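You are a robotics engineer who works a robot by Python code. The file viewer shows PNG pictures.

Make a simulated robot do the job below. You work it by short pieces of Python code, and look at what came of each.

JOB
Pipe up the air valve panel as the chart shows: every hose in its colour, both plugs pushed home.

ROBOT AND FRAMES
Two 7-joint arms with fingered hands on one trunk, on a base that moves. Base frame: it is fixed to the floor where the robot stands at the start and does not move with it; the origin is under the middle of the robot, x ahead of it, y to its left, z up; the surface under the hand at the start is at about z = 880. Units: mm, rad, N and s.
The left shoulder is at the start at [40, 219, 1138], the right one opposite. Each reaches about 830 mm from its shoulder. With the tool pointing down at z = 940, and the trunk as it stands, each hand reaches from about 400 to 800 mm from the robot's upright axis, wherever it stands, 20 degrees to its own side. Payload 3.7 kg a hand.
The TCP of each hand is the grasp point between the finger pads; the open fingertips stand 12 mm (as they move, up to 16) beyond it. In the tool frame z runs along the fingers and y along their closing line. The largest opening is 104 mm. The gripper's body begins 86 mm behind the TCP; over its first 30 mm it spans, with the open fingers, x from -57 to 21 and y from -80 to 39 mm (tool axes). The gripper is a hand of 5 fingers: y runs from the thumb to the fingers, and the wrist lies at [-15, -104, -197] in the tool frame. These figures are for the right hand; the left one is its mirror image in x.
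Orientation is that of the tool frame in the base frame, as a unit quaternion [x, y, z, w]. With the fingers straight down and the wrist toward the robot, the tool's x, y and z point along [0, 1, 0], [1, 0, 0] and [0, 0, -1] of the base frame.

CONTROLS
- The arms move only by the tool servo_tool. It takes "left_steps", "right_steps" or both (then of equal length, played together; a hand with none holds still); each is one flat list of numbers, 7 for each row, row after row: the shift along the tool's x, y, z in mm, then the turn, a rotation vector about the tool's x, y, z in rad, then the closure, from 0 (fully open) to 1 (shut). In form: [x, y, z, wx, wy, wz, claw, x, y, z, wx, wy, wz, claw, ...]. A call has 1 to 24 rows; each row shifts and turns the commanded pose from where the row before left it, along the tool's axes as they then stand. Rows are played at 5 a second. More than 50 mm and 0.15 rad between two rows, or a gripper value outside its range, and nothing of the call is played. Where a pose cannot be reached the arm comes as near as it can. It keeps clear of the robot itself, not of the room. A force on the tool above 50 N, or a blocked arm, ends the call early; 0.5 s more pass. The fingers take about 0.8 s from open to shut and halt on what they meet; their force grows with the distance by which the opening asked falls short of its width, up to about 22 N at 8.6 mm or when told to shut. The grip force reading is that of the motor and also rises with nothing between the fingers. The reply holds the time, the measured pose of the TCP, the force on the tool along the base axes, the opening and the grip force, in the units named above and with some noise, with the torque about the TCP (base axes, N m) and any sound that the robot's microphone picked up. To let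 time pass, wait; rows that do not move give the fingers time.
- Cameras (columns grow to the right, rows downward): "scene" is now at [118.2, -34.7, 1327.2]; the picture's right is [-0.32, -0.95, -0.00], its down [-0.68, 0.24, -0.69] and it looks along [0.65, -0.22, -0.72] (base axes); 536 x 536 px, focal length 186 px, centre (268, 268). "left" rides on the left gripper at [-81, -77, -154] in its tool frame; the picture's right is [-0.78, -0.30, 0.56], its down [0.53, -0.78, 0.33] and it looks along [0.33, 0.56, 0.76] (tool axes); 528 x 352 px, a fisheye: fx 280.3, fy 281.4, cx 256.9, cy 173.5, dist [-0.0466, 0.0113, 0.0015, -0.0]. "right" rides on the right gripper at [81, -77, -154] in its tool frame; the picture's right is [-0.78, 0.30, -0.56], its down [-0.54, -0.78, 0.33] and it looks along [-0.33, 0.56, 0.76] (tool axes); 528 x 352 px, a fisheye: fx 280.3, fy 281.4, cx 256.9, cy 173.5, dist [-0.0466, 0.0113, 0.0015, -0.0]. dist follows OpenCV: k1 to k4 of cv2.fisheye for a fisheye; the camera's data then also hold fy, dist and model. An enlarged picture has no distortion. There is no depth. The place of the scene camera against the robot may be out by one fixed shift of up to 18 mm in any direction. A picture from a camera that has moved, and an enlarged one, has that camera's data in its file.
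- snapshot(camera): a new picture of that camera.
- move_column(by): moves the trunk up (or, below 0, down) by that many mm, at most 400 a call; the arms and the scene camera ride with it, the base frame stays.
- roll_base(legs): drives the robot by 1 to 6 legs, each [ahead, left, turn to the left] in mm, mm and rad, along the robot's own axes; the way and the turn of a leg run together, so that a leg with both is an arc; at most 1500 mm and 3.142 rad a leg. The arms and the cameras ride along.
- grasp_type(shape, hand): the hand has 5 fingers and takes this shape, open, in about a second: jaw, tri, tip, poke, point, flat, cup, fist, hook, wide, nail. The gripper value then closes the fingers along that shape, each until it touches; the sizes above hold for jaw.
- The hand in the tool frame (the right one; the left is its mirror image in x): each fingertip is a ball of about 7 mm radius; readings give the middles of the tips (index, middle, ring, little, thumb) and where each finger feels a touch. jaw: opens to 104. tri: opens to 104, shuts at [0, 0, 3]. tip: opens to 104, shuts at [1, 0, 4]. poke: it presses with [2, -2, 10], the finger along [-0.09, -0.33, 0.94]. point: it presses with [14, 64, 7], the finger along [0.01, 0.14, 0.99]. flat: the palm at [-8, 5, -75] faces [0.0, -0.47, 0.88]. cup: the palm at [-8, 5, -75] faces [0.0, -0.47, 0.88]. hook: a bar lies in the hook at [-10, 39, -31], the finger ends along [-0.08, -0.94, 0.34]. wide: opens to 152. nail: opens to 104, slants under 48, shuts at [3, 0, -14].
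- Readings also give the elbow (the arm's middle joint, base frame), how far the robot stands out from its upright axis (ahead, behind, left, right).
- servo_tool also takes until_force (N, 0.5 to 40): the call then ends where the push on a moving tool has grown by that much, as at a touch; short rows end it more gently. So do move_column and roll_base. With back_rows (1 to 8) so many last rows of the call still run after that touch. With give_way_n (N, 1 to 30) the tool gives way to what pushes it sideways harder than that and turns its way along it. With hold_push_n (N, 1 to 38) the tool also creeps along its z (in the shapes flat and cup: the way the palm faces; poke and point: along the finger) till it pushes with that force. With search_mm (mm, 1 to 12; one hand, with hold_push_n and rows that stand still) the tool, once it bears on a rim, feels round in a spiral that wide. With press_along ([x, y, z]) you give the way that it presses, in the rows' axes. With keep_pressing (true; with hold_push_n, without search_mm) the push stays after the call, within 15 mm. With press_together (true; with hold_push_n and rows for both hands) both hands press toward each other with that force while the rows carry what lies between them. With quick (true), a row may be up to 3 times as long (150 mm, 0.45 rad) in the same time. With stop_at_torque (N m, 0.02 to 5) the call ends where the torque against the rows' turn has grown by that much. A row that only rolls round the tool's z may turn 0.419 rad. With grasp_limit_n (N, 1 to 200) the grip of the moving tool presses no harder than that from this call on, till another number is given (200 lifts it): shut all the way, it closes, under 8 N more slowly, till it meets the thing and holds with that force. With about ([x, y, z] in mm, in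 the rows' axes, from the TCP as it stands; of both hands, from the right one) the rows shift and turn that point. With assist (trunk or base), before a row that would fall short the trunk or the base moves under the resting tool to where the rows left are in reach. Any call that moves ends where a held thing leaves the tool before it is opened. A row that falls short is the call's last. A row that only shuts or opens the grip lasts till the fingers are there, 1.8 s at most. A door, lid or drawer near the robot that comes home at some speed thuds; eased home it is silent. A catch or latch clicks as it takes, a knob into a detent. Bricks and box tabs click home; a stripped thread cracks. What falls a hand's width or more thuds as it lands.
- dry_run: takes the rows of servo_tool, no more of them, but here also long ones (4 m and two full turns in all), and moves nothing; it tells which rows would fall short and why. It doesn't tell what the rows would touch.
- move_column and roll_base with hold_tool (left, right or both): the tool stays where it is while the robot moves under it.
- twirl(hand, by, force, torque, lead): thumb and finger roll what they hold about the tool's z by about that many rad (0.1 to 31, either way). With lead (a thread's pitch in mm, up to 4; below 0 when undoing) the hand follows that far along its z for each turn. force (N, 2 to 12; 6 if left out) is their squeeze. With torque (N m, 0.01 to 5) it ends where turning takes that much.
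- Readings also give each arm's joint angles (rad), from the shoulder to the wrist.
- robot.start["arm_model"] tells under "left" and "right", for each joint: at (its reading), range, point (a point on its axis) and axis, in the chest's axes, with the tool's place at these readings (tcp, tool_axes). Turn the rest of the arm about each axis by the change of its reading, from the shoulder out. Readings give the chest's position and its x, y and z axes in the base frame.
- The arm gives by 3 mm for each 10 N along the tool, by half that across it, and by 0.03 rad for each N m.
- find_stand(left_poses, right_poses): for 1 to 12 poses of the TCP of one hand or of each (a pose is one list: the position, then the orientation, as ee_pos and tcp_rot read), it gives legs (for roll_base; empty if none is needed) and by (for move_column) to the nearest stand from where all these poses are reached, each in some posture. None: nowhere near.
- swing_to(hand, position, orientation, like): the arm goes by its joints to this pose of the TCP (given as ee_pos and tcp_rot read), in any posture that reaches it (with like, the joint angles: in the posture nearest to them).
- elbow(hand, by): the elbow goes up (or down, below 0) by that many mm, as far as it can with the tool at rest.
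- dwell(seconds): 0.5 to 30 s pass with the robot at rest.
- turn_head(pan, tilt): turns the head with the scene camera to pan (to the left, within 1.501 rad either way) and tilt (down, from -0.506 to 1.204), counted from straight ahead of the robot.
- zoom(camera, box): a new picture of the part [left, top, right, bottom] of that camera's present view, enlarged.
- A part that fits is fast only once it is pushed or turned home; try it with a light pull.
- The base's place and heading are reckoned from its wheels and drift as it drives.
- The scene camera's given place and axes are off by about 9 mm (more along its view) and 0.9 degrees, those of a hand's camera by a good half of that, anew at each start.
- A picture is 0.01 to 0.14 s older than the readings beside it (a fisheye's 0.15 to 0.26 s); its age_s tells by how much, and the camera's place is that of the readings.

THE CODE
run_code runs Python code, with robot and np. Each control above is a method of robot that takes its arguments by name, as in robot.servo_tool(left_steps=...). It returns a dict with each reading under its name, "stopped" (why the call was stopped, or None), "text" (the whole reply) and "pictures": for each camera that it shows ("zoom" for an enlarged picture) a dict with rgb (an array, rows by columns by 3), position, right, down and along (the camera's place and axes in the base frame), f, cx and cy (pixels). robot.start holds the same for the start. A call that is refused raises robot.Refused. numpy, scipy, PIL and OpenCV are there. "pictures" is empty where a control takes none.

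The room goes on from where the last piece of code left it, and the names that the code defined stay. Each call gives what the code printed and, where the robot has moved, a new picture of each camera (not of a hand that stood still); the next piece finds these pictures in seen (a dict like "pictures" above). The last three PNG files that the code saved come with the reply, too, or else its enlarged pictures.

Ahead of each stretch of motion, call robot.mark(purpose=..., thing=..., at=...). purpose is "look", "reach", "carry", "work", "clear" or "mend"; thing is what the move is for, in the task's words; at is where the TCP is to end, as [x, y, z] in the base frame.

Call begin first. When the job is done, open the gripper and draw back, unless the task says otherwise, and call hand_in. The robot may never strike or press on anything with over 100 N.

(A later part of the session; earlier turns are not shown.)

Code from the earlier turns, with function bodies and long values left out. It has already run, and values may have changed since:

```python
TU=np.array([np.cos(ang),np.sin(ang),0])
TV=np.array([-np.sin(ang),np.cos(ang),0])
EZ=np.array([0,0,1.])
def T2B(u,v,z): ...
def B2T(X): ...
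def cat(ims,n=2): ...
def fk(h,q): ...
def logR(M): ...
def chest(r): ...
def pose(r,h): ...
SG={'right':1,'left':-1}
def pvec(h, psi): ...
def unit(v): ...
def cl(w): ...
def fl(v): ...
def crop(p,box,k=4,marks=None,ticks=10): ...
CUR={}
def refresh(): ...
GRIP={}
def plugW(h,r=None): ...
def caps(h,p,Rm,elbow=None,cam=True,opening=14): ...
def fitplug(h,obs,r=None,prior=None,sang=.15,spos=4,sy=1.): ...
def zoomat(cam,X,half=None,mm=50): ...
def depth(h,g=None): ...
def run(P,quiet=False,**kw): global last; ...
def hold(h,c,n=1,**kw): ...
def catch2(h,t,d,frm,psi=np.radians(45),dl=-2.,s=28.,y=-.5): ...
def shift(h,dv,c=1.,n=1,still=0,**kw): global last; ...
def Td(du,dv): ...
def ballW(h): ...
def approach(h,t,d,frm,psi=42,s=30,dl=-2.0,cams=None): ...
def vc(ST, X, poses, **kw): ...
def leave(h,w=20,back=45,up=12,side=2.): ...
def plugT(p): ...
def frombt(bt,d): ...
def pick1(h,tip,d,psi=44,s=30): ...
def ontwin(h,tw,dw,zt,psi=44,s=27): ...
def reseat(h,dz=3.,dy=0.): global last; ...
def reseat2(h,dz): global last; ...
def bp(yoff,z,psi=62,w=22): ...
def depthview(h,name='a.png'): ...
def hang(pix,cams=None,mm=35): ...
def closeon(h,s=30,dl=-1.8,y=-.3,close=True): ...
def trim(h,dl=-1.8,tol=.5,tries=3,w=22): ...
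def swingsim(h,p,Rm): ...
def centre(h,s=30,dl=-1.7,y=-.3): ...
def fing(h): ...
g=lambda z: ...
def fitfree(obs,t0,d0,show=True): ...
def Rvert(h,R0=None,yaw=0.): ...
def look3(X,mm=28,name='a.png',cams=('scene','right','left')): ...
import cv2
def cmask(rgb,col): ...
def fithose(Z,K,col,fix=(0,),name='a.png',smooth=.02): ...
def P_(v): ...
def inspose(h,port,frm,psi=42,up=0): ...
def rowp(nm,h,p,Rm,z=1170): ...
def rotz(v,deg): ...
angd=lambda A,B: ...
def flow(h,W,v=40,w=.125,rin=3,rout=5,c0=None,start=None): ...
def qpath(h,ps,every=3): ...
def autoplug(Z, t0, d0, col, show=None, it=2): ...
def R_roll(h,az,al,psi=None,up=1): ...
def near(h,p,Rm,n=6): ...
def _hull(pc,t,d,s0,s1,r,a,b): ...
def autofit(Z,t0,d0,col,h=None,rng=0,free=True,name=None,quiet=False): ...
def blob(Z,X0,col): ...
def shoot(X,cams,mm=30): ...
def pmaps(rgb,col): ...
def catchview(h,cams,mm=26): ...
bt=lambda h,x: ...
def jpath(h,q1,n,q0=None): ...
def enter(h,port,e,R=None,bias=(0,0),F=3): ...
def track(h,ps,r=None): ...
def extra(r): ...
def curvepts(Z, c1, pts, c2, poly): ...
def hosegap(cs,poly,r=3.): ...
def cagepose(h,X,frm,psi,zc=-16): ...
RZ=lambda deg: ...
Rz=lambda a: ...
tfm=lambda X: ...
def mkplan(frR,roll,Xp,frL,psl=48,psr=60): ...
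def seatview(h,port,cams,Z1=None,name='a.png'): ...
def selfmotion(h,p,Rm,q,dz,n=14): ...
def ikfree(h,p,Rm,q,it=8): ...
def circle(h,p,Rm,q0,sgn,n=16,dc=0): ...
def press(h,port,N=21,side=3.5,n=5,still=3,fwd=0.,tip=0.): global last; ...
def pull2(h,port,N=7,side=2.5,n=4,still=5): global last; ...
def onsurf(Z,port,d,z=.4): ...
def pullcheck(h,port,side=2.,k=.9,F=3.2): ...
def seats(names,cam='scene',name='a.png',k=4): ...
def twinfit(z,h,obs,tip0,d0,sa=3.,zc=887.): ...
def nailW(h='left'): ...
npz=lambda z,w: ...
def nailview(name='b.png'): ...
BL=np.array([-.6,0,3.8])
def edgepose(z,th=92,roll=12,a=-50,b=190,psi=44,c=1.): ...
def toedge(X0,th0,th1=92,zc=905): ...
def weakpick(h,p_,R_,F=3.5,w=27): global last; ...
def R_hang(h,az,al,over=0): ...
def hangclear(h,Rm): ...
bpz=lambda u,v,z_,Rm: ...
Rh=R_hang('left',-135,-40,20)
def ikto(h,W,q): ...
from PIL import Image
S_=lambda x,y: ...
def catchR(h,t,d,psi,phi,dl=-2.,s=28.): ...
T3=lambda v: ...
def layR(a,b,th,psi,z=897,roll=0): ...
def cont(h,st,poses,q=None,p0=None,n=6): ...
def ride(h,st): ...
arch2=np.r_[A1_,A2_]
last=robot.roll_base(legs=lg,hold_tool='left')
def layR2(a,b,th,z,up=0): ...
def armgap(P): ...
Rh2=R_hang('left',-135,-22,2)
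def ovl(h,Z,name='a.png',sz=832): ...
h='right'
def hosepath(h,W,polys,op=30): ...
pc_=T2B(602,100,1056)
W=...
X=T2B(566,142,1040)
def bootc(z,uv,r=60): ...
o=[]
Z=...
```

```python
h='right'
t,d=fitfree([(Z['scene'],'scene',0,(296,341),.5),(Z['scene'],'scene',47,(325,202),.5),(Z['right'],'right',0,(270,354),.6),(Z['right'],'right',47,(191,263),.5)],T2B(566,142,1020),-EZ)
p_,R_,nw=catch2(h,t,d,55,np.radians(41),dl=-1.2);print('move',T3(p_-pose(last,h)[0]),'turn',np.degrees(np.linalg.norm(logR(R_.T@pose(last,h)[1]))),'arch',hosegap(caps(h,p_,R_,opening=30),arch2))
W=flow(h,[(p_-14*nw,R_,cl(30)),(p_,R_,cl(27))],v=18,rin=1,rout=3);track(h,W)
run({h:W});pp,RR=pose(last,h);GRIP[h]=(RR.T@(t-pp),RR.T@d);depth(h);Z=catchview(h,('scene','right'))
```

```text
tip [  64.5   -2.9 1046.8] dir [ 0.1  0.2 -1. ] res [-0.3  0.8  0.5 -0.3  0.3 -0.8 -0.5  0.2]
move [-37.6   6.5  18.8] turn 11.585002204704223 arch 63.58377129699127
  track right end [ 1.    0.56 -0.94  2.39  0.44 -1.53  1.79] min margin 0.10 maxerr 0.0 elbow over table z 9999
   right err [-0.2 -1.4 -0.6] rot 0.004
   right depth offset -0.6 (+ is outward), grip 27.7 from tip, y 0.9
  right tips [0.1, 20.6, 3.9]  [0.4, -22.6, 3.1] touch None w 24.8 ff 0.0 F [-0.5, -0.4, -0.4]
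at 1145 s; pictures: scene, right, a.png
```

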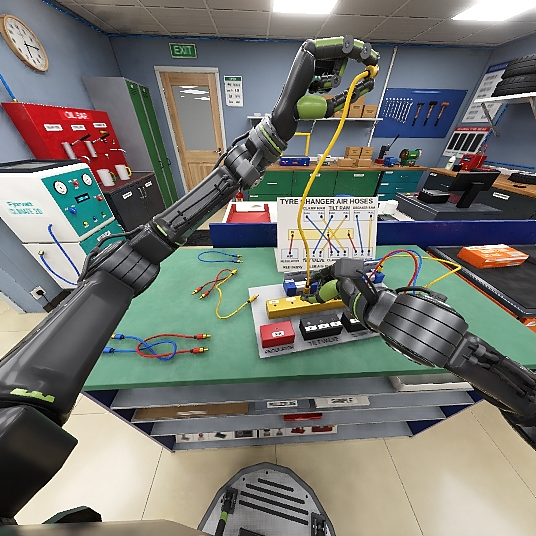

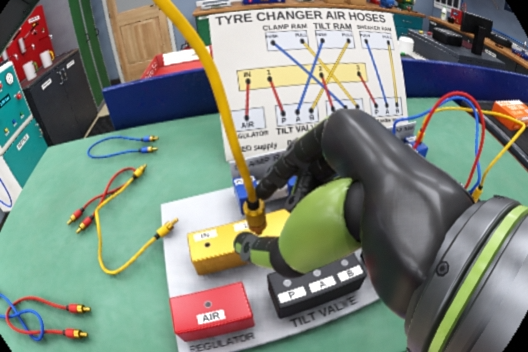

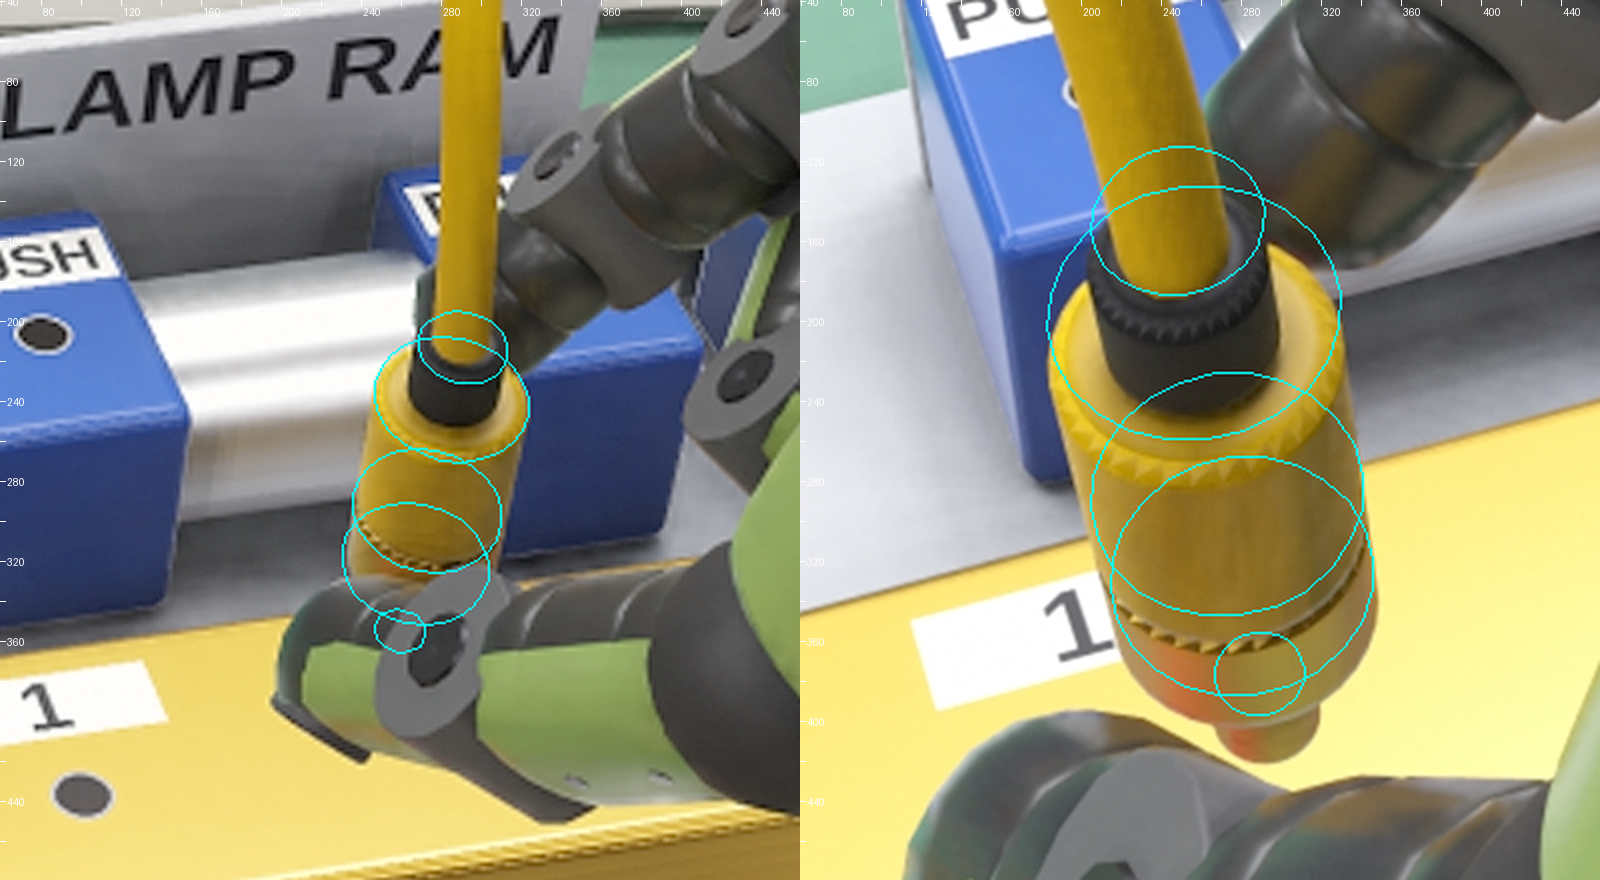

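```python
fitplug(h,[(Z['scene'],'scene',47,(288,213)),(Z['scene'],'scene',22.5,(275,294)),(Z['right'],'right',47,(247,171)),(Z['right'],'right',22.5,(274,302)),(Z['right'],'right',0,(293,399))],sy=4,spos=6)
dl0,s0,y0,n_=depth(h);tw,dw_=plugW(h);RR=pose(last,h)[1]
mv=RR@((dl0+1.7)*n_*.8+np.array([0,y0+.5,0])*.6+(s0-28.5)*GRIP[h][1]*.8);print('mv',mv.round(1))
shift(h,mv,c=cl(20),n=1,still=1);pp,RR=pose(last,h);GRIP[h]=(RR.T@(tw-pp),RR.T@dw_);depth(h)
hold(h,1.,n=2,grasp_limit_n=200);Z=catchview(h,('scene','right'))
Zl={'scene':zoomat('scene',plugW('left')[0]-25*plugW('left')[1],mm=35),'left':zoomat('left',plugW('left')[0]-25*plugW('left')[1],mm=30)};ovl('left',Zl,'b.png');fing('left')
```

```text
right tip [-18.   -1.9  22.2] centre [ 2.5 -1.2  0.3] y0 -1.0 psi 43.0 side -1.5 res/sigma [ 0.3  0.6  0.1  0.6 -0.6 -1.2 -0.4 -0.8 -0.  -0.2]
   right depth offset -1.0 (+ is outward), grip 26.2 from tip, y -1.3
mv [-0.9 -0.3  1.7]
   right depth offset -1.6 (+ is outward), grip 29.0 from tip, y -2.5
  right tips [2.6, 0.8, 3.3]  [-1.3, -8.2, 2.4] touch [[0.6, 4.1, -12.0], None, None, None, [-0.3, -6.8, -6.1]] w 0.1 ff 22.1 F [0.0, -0.1, 0.2]
  left tips [-1.1, 10.4, 3.7]  [3.6, -12.5, 1.9] touch [[0.1, 6.2, 3.3], None, None, None, [1.6, -6.4, 3.0]] w 6.9 ff 22.0 F [0.0, 0.4, -0.2]
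at 1159 s; pictures: scene, right, a.png, b.png
```

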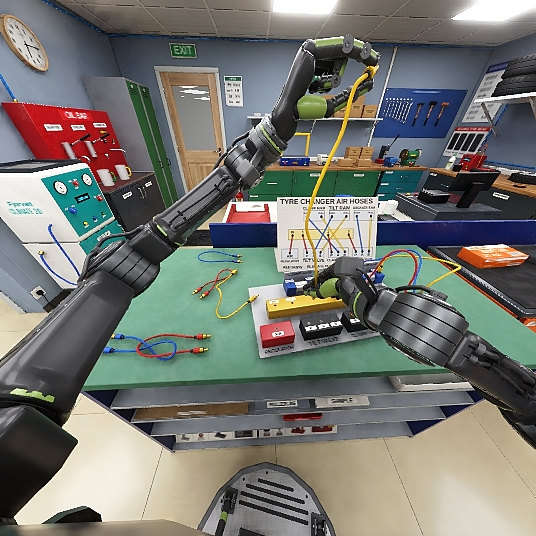

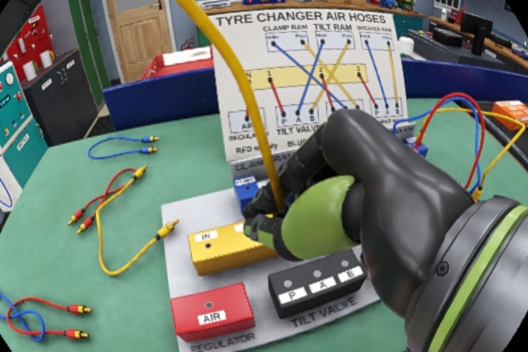

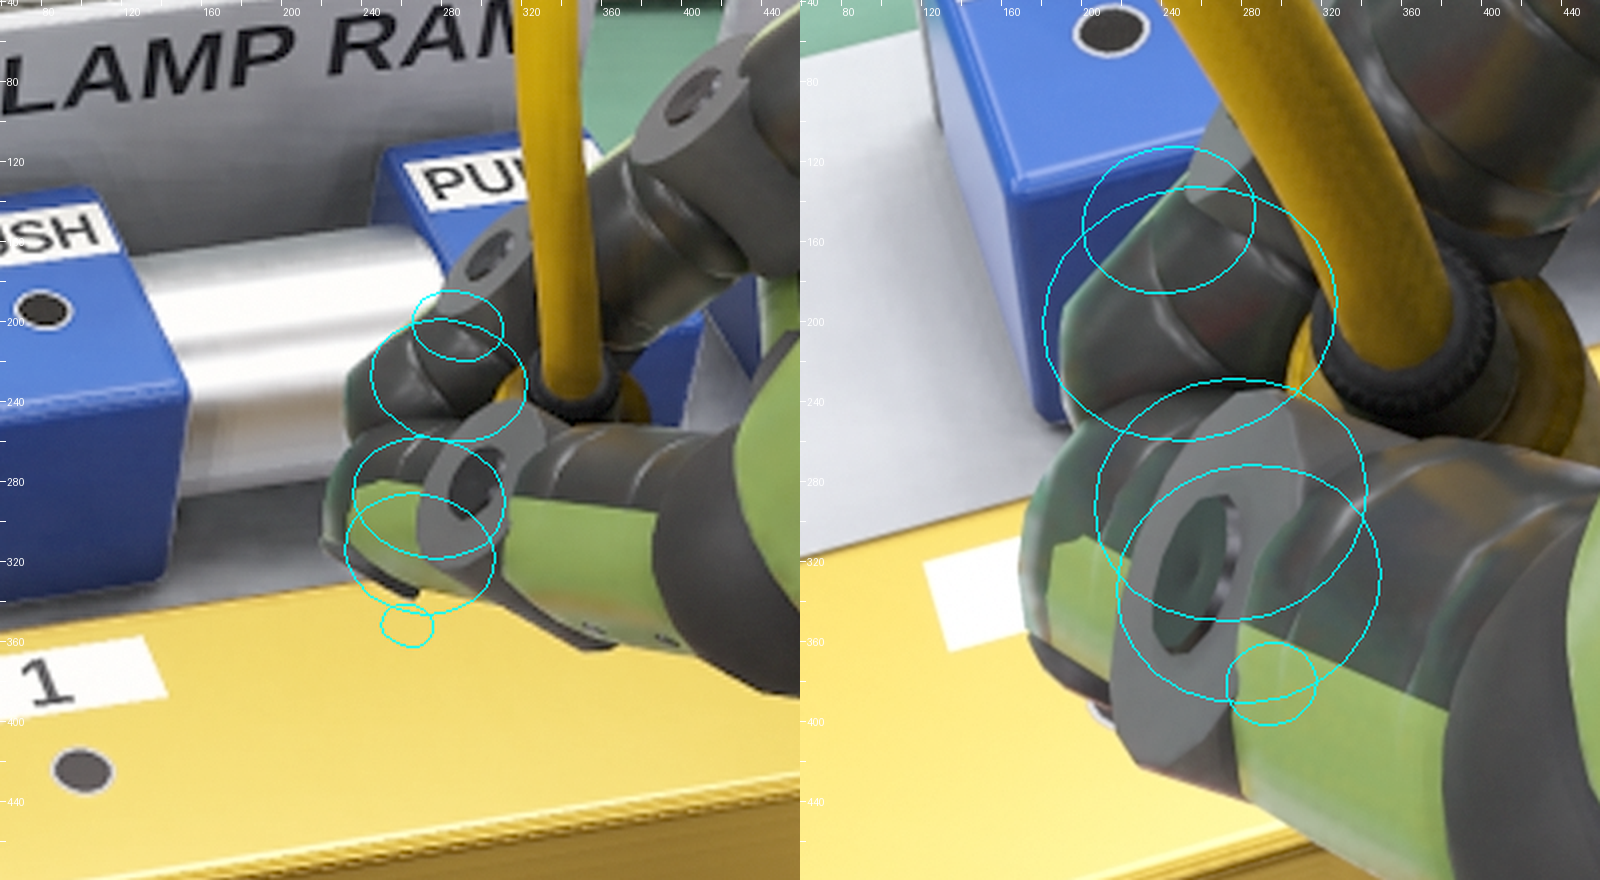

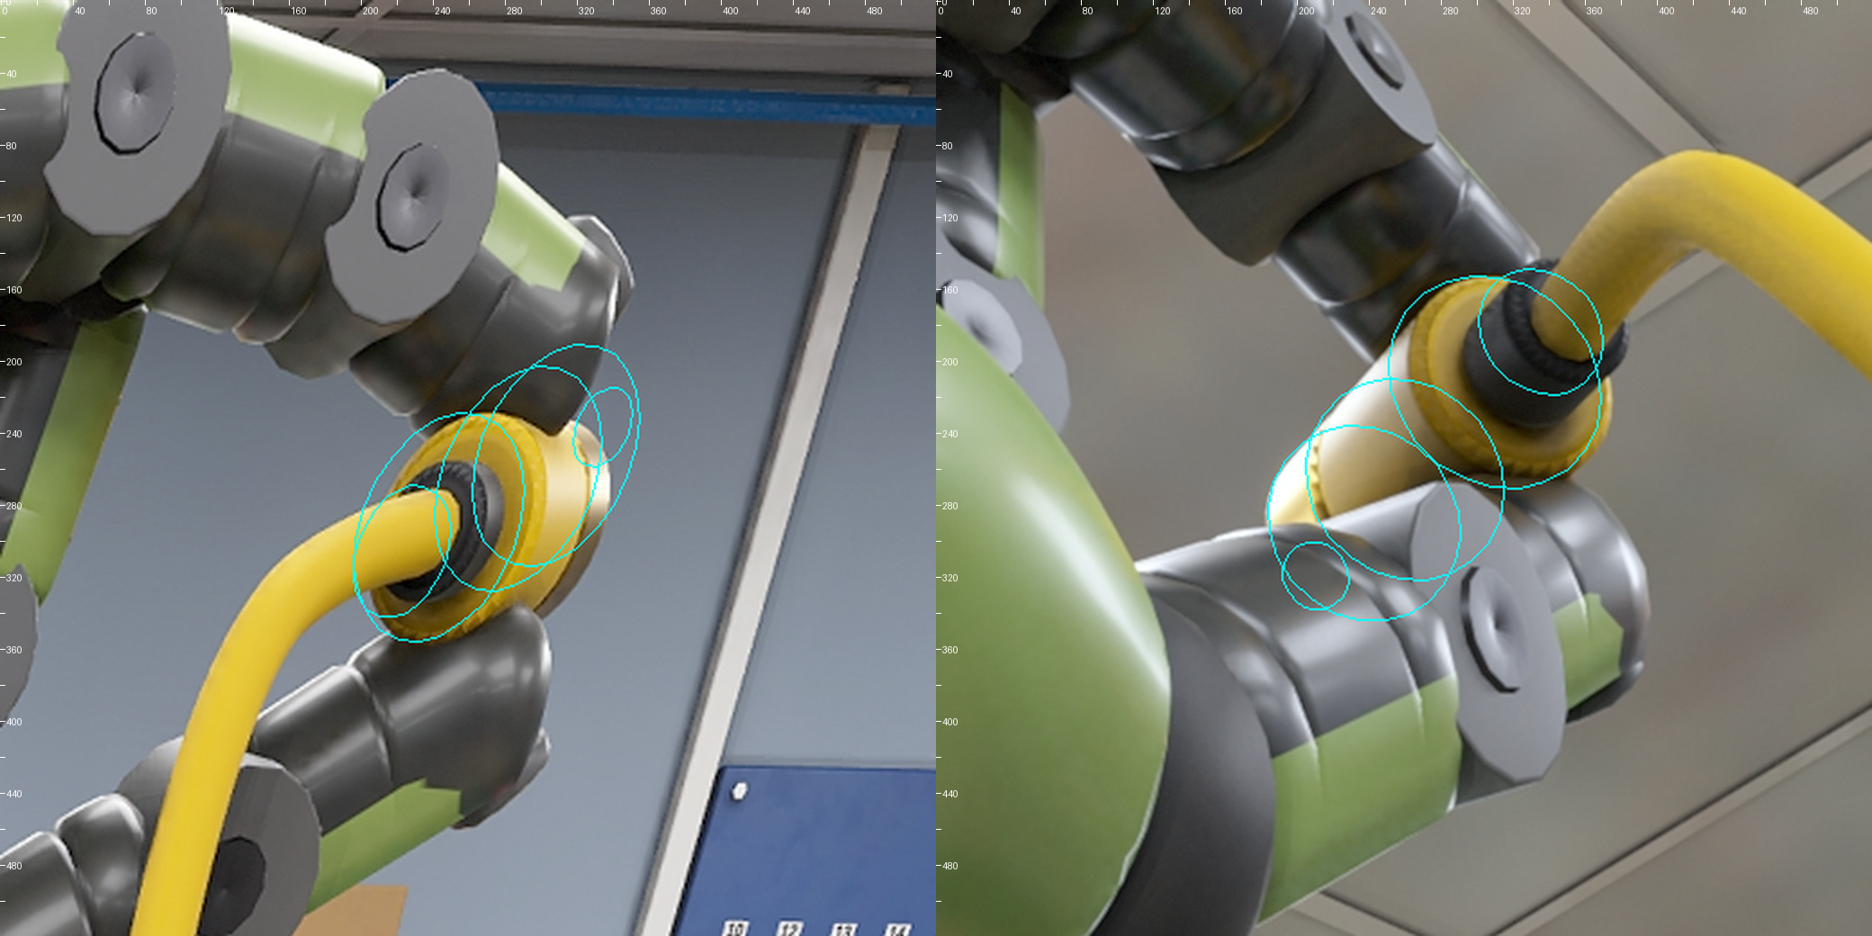

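```python
fitplug('left',[(Zl['scene'],'scene',47,(242,293)),(Zl['scene'],'scene',22.5,(283,279)),(Zl['left'],'left',47,(351,176)),(Zl['left'],'left',22.5,(256,259))],sy=2,spos=3,sang=.25);depth('left')
def psieq(h,Rm,dirw=None):
    v=-(Rm.T@(-EZ if dirw is None else dirw));return round(np.degrees(np.arctan2(-SG[h]*v[0],v[2]))),round(float(np.hypot(v[0],v[2])),2)
print('Rh',psieq('left',Rh),'Rh2',psieq('left',Rh2))
def R_eq(h,psi,tilt,az):
    # the vertical (up) lies at angle psi in the tool's xz plane, tilted by 'tilt' toward +y; az: heading of the tool's z
    up=np.cos(np.radians(tilt))*pvec(h,np.radians(psi))+np.sin(np.radians(tilt))*np.array([0,1.,0]);zt=unit(np.array([0,0,1.])-up*up[2]);zw=Td(np.cos(np.radians(az)),np.sin(np.radians(az)))
    return np.c_[EZ,zw,np.cross(EZ,zw)]@np.c_[up,zt,np.cross(up,zt)].T
c,Cm=chest(last);st=(c,Cm);B0=ballW('left');zc=pose(last,'left')[1][:,2];print('az now',np.degrees(np.arctan2(zc@TV,zc@TU)))
for ps in(30,):
  for tl in(50,35,20):
    o=[]
    for az in(-45,-25,-5,15,35):
        Rm=R_eq('left',ps,tl,az);m_,q_=cont('left',st,[(B0-25*TU-30*TV+15*EZ-Rm@BL,Rm)]);o.append((az,m_[0],round(np.degrees(np.linalg.norm(logR(Rm.T@pose(last,'left')[1])))),round(B2T(c+Cm@fk('left',q_)[2][3])[2])))
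    print(ps,tl,o)
```

```text
left tip [27.1  1.7 19.2] centre [ 1.1 -0.2  4.4] y0 -0.6 psi 60.5 side 3.6 res/sigma [-0.1  0.1 -0.4 -0.5  0.  -0.1  0.8  1.1]
   left depth offset -0.3 (+ is outward), grip 31.7 from tip, y -0.3
Rh (23, 0.53) Rh2 (40, 0.16)
az now -8.086700958538504
30 50 [(-45, 0.41, 43, 1150), (-25, 0.55, 33, 1121), (-5, 0.61, 32, 1089), (15, 0.58, 42, 1052), (35, 0.45, 57, 1017)]
30 35 [(-45, 0.3, 51, 1148), (-25, 0.42, 46, 1120), (-5, 0.51, 49, 1092), (15, 0.54, 58, 1062), (35, 0.48, 72, 1031)]
30 20 [(-45, 0.18, 61, 1172), (-25, 0.34, 62, 1138), (-5, 0.46, 68, 1108), (15, 0.53, 78, 1078), (35, 0.53, 91, 1048)]
at 1159 s; pictures: none, as the robot has not moved
```

```python
Rh3=R_eq('left',28,35,-15);PL=flow('left',[bpz(588,130,1440,Rh3)],v=20,w=.11,rin=2,rout=3);track('left',PL);print(len(PL),min(armgap({'left':PL})))
robot.mark(purpose='mend',thing='yellow hose for B1-PULL2: let its plugs settle in the fingers',at=fl(PL[-1][0]))
run({'left':PL});fing('left');fing('right');refresh()
def lview(name='b.png'):
    X=plugW('left')[0]-25*plugW('left')[1];Zl={'scene':zoomat('scene',X,mm=35),'left':zoomat('left',X,mm=30)};ovl('left',Zl,name);return Zl
Zl=lview()
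```

```text
track left end [ 1.24  0.01 -0.65  1.16  0.36  1.15  0.61] min margin 0.41 maxerr 0.0 elbow over table z 1086
10 71
   left err [-1.3  0.3 -1. ] rot 0.004
  left tips [-1.1, 10.4, 3.7]  [-1.6, -12.0, 2.8] touch [[-1.0, 6.4, 3.6], None, None, None, [-1.3, -8.0, 2.4]] w 6.9 ff 22.5 F [-0.1, -1.0, -0.2]
  right tips [5.0, -13.0, -2.2]  [-6.0, 5.2, -2.1] touch [None, [-7.5, 3.6, -30.7], None, None, [-2.3, -4.6, -22.8]] w 0.1 ff 22.1 F [-0.5, 0.1, -0.8]
at 1168 s; pictures: scene, left, b.png
```

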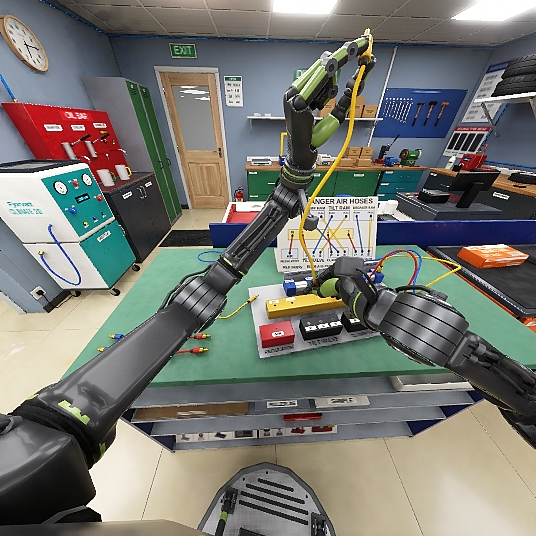

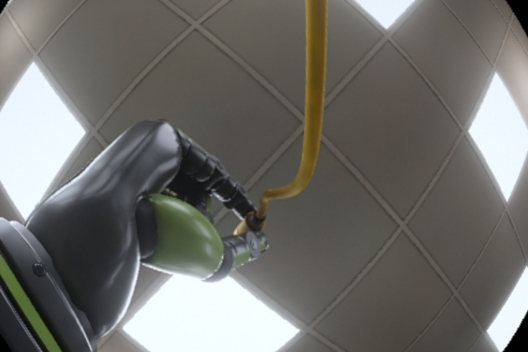

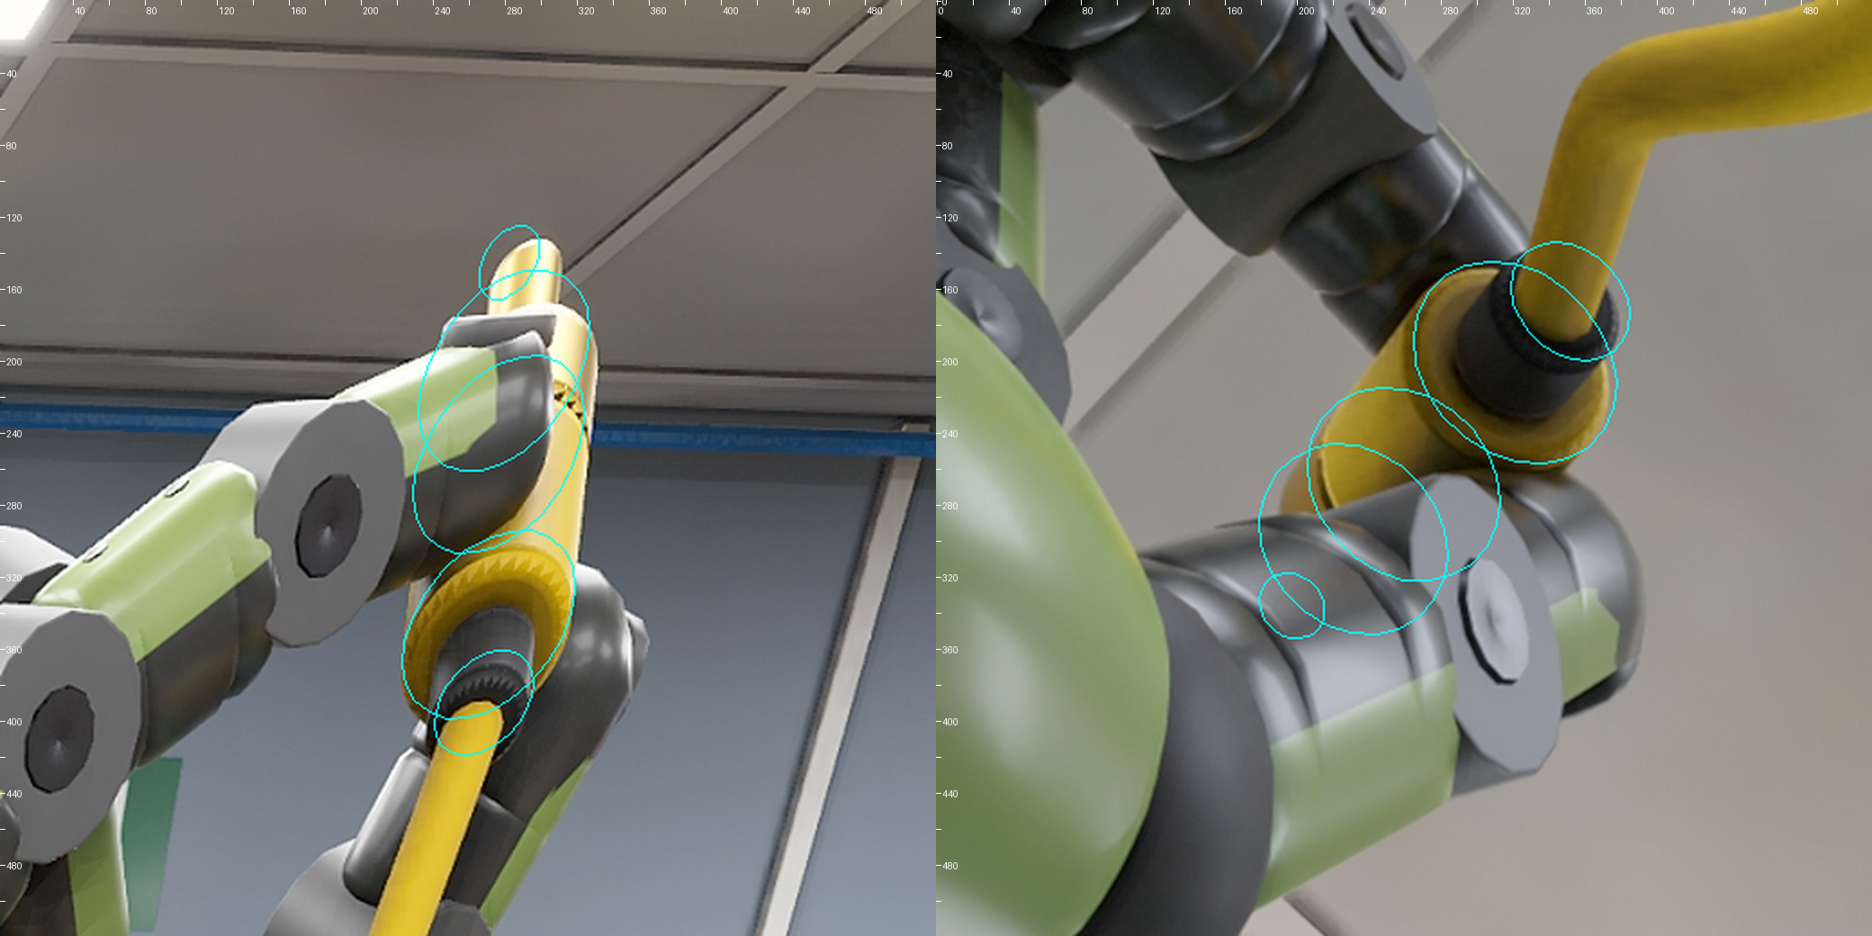

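```python
fitplug('left',[(Zl['scene'],'scene',47,(267,396)),(Zl['scene'],'scene',0,(294,148)),(Zl['left'],'left',47,(343,174)),(Zl['left'],'left',22.5,(262,270))],sy=2,spos=3,sang=.25);depth('left')
z=robot.zoom(camera='scene',box=[250,170,390,310])['pictures']['zoom'];zr=robot.zoom(camera='right',box=[170,110,350,290])['pictures']['zoom']
cat([g(z) if False else Image.fromarray(z['rgb']).resize((900,900),Image.LANCZOS),Image.fromarray(g(zr)['rgb']).resize((900,900),Image.LANCZOS)],2).save('a.png');Image.fromarray(CUR['right']['rgb']).resize((1056,704)).save('b.png')
```

```text
left tip [26.9  0.1 20.4] centre [ 1.5 -1.2  4.6] y0 -0.8 psi 58.3 side 2.4 res/sigma [-0.4 -0.1 -0.1 -0.   0.4  0.1  0.7  0.3]
   left depth offset -0.4 (+ is outward), grip 32.1 from tip, y -1.3
at 1173 s; pictures: a.png, b.png
```

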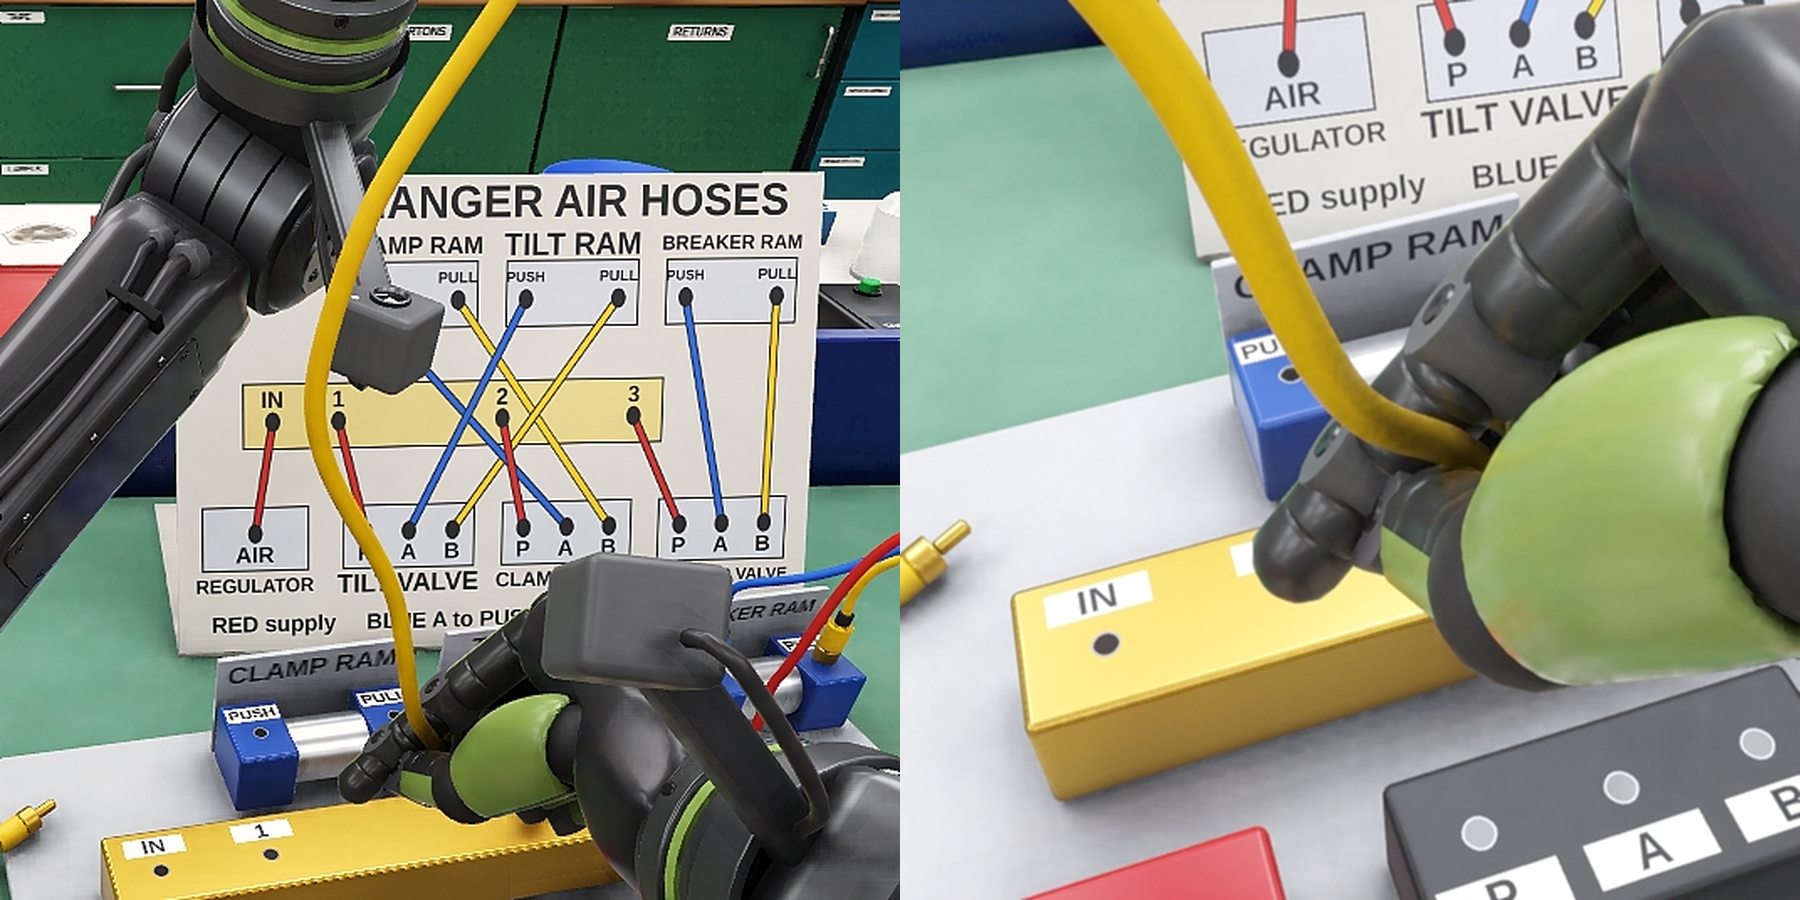

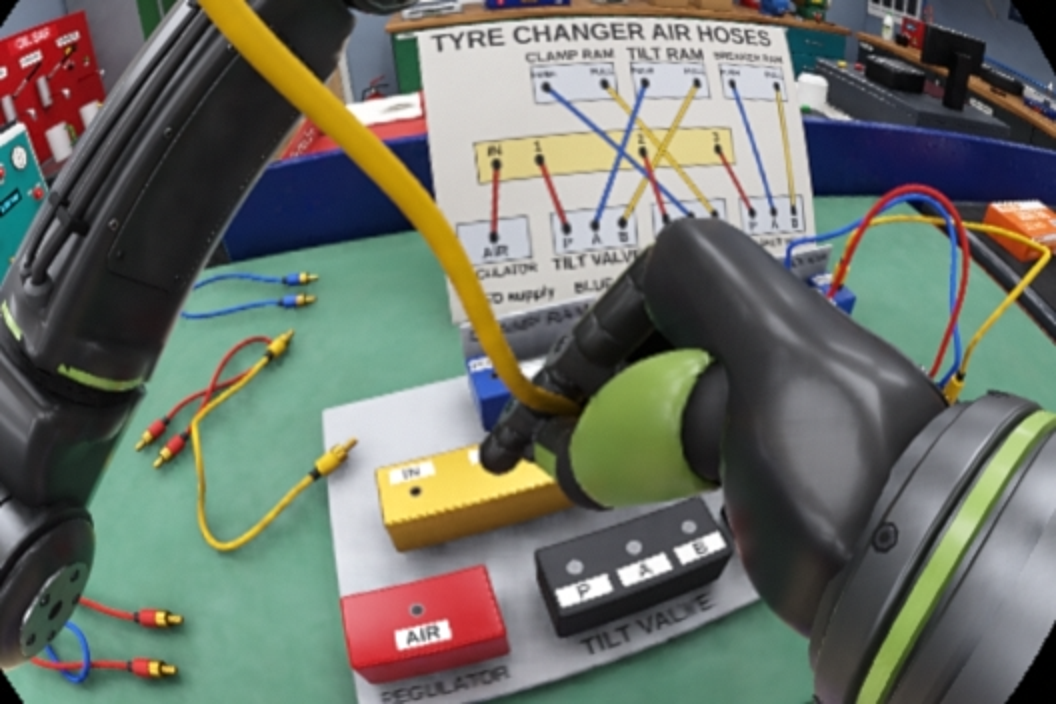

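```python
h='right';pp,RR=pose(last,h)
robot.mark(purpose='mend',thing='yellow hose for B1-PULL2: let its plugs settle in the fingers',at=fl(pp-30*EZ))
run({h:[(pp-k_*EZ,RR,1.) for k_ in(6,12,17,22,26,30)]},until_force=1.5);fing('left');fing('right');refresh();Zl=lview()
```

```text
right err [ 1.3 -2.7 -0.3] rot 0.002
  left tips [-1.1, 10.4, 3.7]  [0.1, -12.1, 2.4] touch [[-0.9, 5.9, 3.4], None, None, None, [0.6, -6.7, 3.4]] w 7.0 ff 21.7 F [-1.0, 0.2, -1.3]
  right tips [5.8, -13.9, -3.0]  [-6.0, 5.2, -2.1] touch [None, [-7.3, 5.2, -30.5], None, None, [-0.7, -4.1, -21.6]] w 0.1 ff 22.0 F [-0.5, 0.0, 0.2]
at 1180 s; pictures: scene, right, b.png
```

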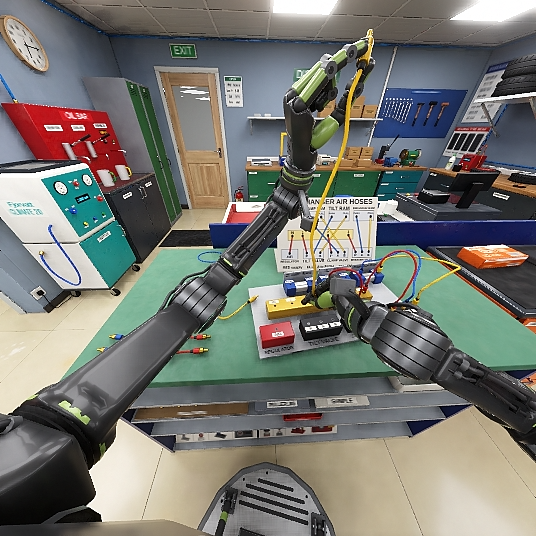

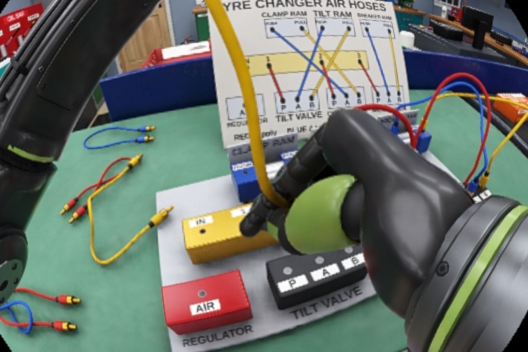

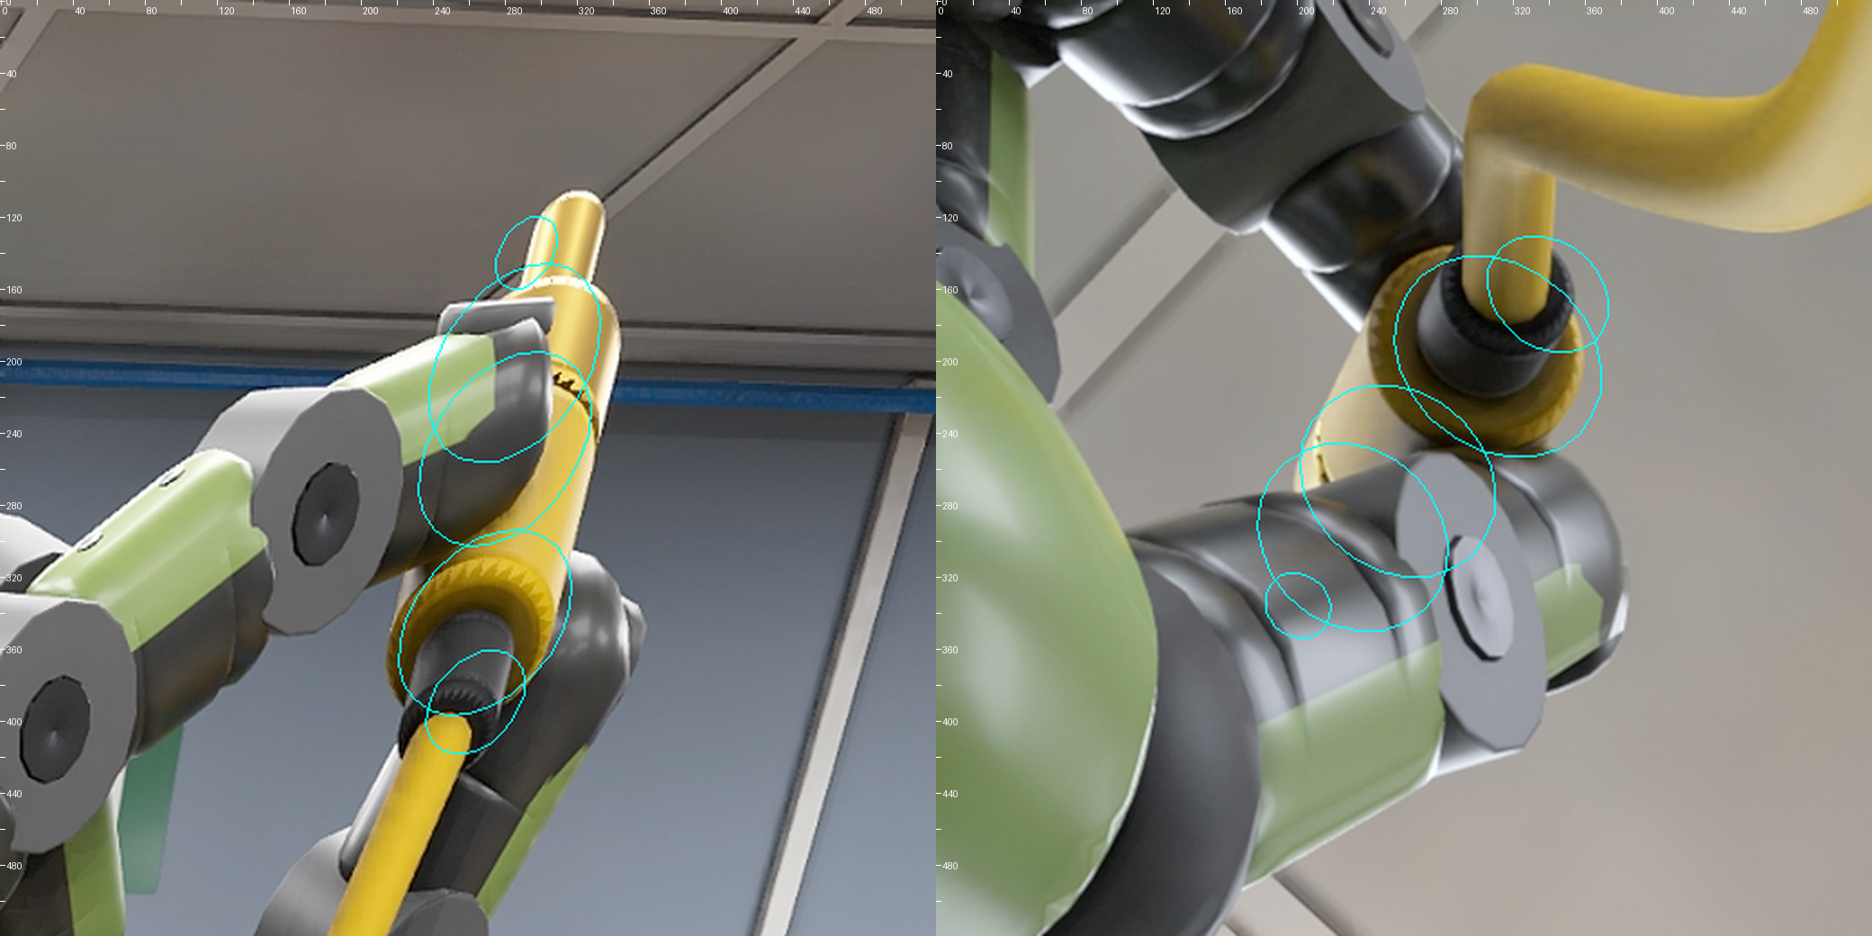

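```python
fitplug('left',[(Zl['scene'],'scene',47,(250,402)),(Zl['scene'],'scene',0,(318,122)),(Zl['left'],'left',47,(318,161)),(Zl['left'],'left',22.5,(262,258))],sy=2,spos=3,sang=.25);depth('left')
pp,RR=pose(last,h)
run({h:[(pp-k_*EZ,RR,1.) for k_ in(3,6,8,8,8)]},until_force=1.5);fing('left');fing('right');refresh();Zl=lview()
```

```text
left tip [24.4  0.1 23.5] centre [ 1.3 -1.2  4.5] y0 -0.6 psi 50.6 side 2.4 res/sigma [-0.4 -0.2 -0.1 -0.   0.3  0.3  0.8  0.1]
   left depth offset -0.7 (+ is outward), grip 31.8 from tip, y -1.2
   right err [-0.7  0.9 -0.2] rot 0.001
  left tips [-1.1, 10.4, 3.7]  [0.1, -12.1, 2.4] touch [[-0.6, 5.9, 3.9], None, None, None, [-0.8, -7.0, 2.8]] w 7.0 ff 22.8 F [0.0, -0.5, -2.4]
  right tips [5.8, -13.9, -3.0]  [-6.0, 5.2, -2.1] touch [None, [-8.5, 2.5, -31.7], None, None, None] w 0.1 ff 21.4 F [0.3, -0.1, 1.5]
at 1185 s; pictures: scene, right, b.png
```

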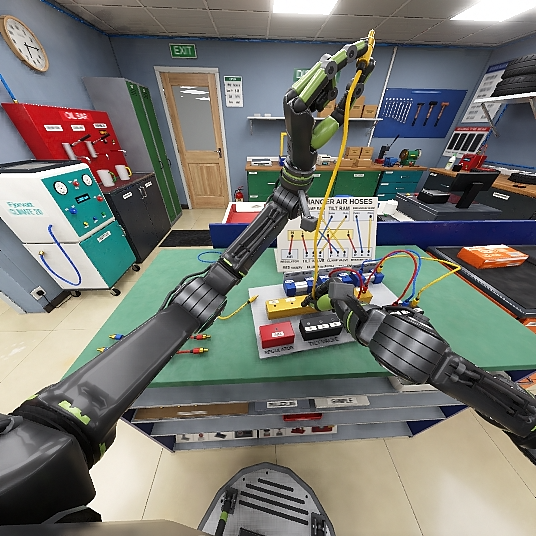

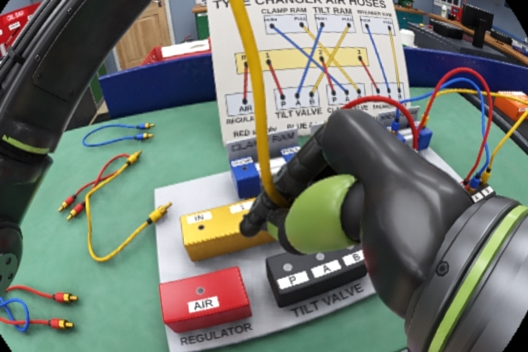

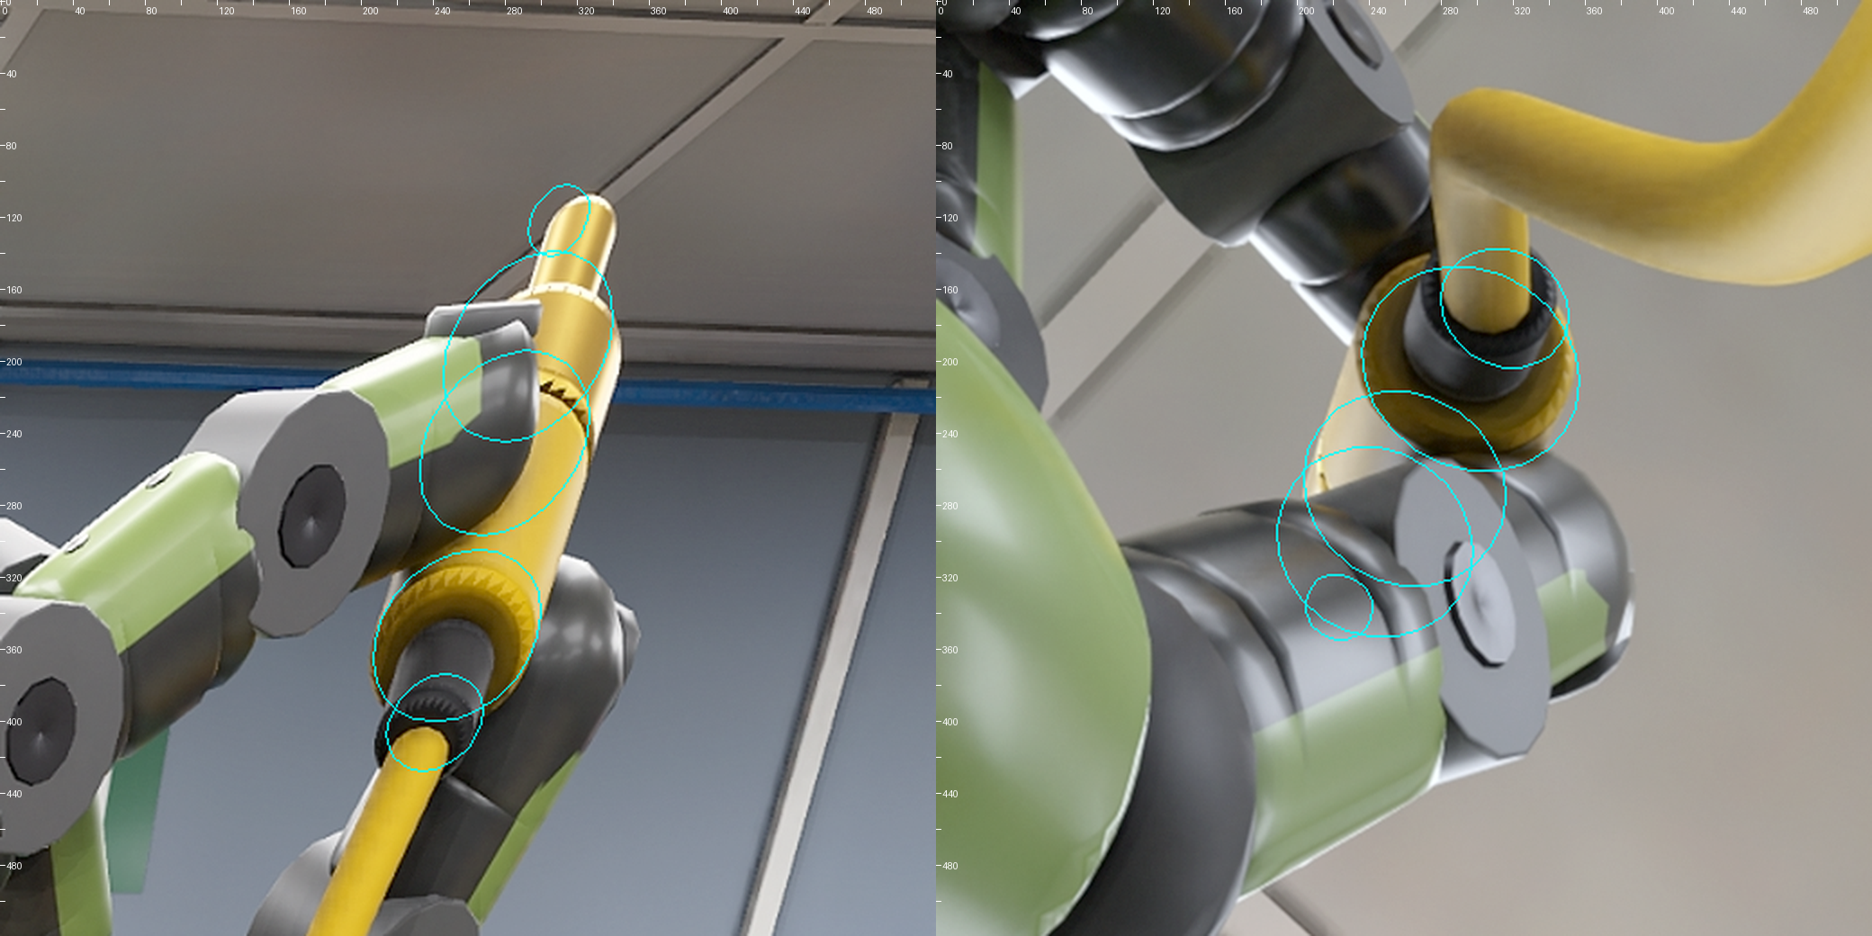

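```python
fitplug('left',[(Zl['scene'],'scene',47,(235,409)),(Zl['scene'],'scene',0,(324,123)),(Zl['left'],'left',47,(306,168)),(Zl['left'],'left',22.5,(262,262))],sy=2,spos=3,sang=.25);depth('left')
pp,RR=pose(last,h);nw=unit(RR[:,2]*[1,1,0])
robot.mark(purpose='mend',thing='free plug of the yellow hose for B1-PULL2',at=fl(pp+14*EZ-25*nw))
run({h:[(pp+8*EZ,RR,1.),(pp+14*EZ-4*nw,RR,cl(8)),(pp+14*EZ-12*nw,RR,cl(20)),(pp+14*EZ-20*nw,RR,cl(30)),(pp+14*EZ-25*nw,RR,cl(32)),(pp+14*EZ-25*nw,RR,cl(32))]});fing(h);refresh()
X=pose(last,h)[0]+22*nw;Z={k:zoomat(k,X,mm=45) for k in('scene','right')}
cat([crop(Z[k],(0,0,520,520),2,ticks=20) for k in Z],2).resize((1872,936)).save('a.png')
```

```text
left tip [22.7 -0.8 24.6] centre [ 0.8 -1.4  4.1] y0 -0.7 psi 47.0 side 1.2 res/sigma [-0.3 -0.1 -0.1 -0.   0.2  0.1  0.8  0.3]
   left depth offset -0.7 (+ is outward), grip 31.2 from tip, y -1.4
   right err [-1.1  1.6 -0.3] rot 0.002
  right tips [-0.3, 23.9, 4.0]  [-0.7, -23.0, 3.4] touch None w 32.4 ff 0.1 F [0.2, -0.7, 0.8]
at 1190 s; pictures: scene, right, a.png
```

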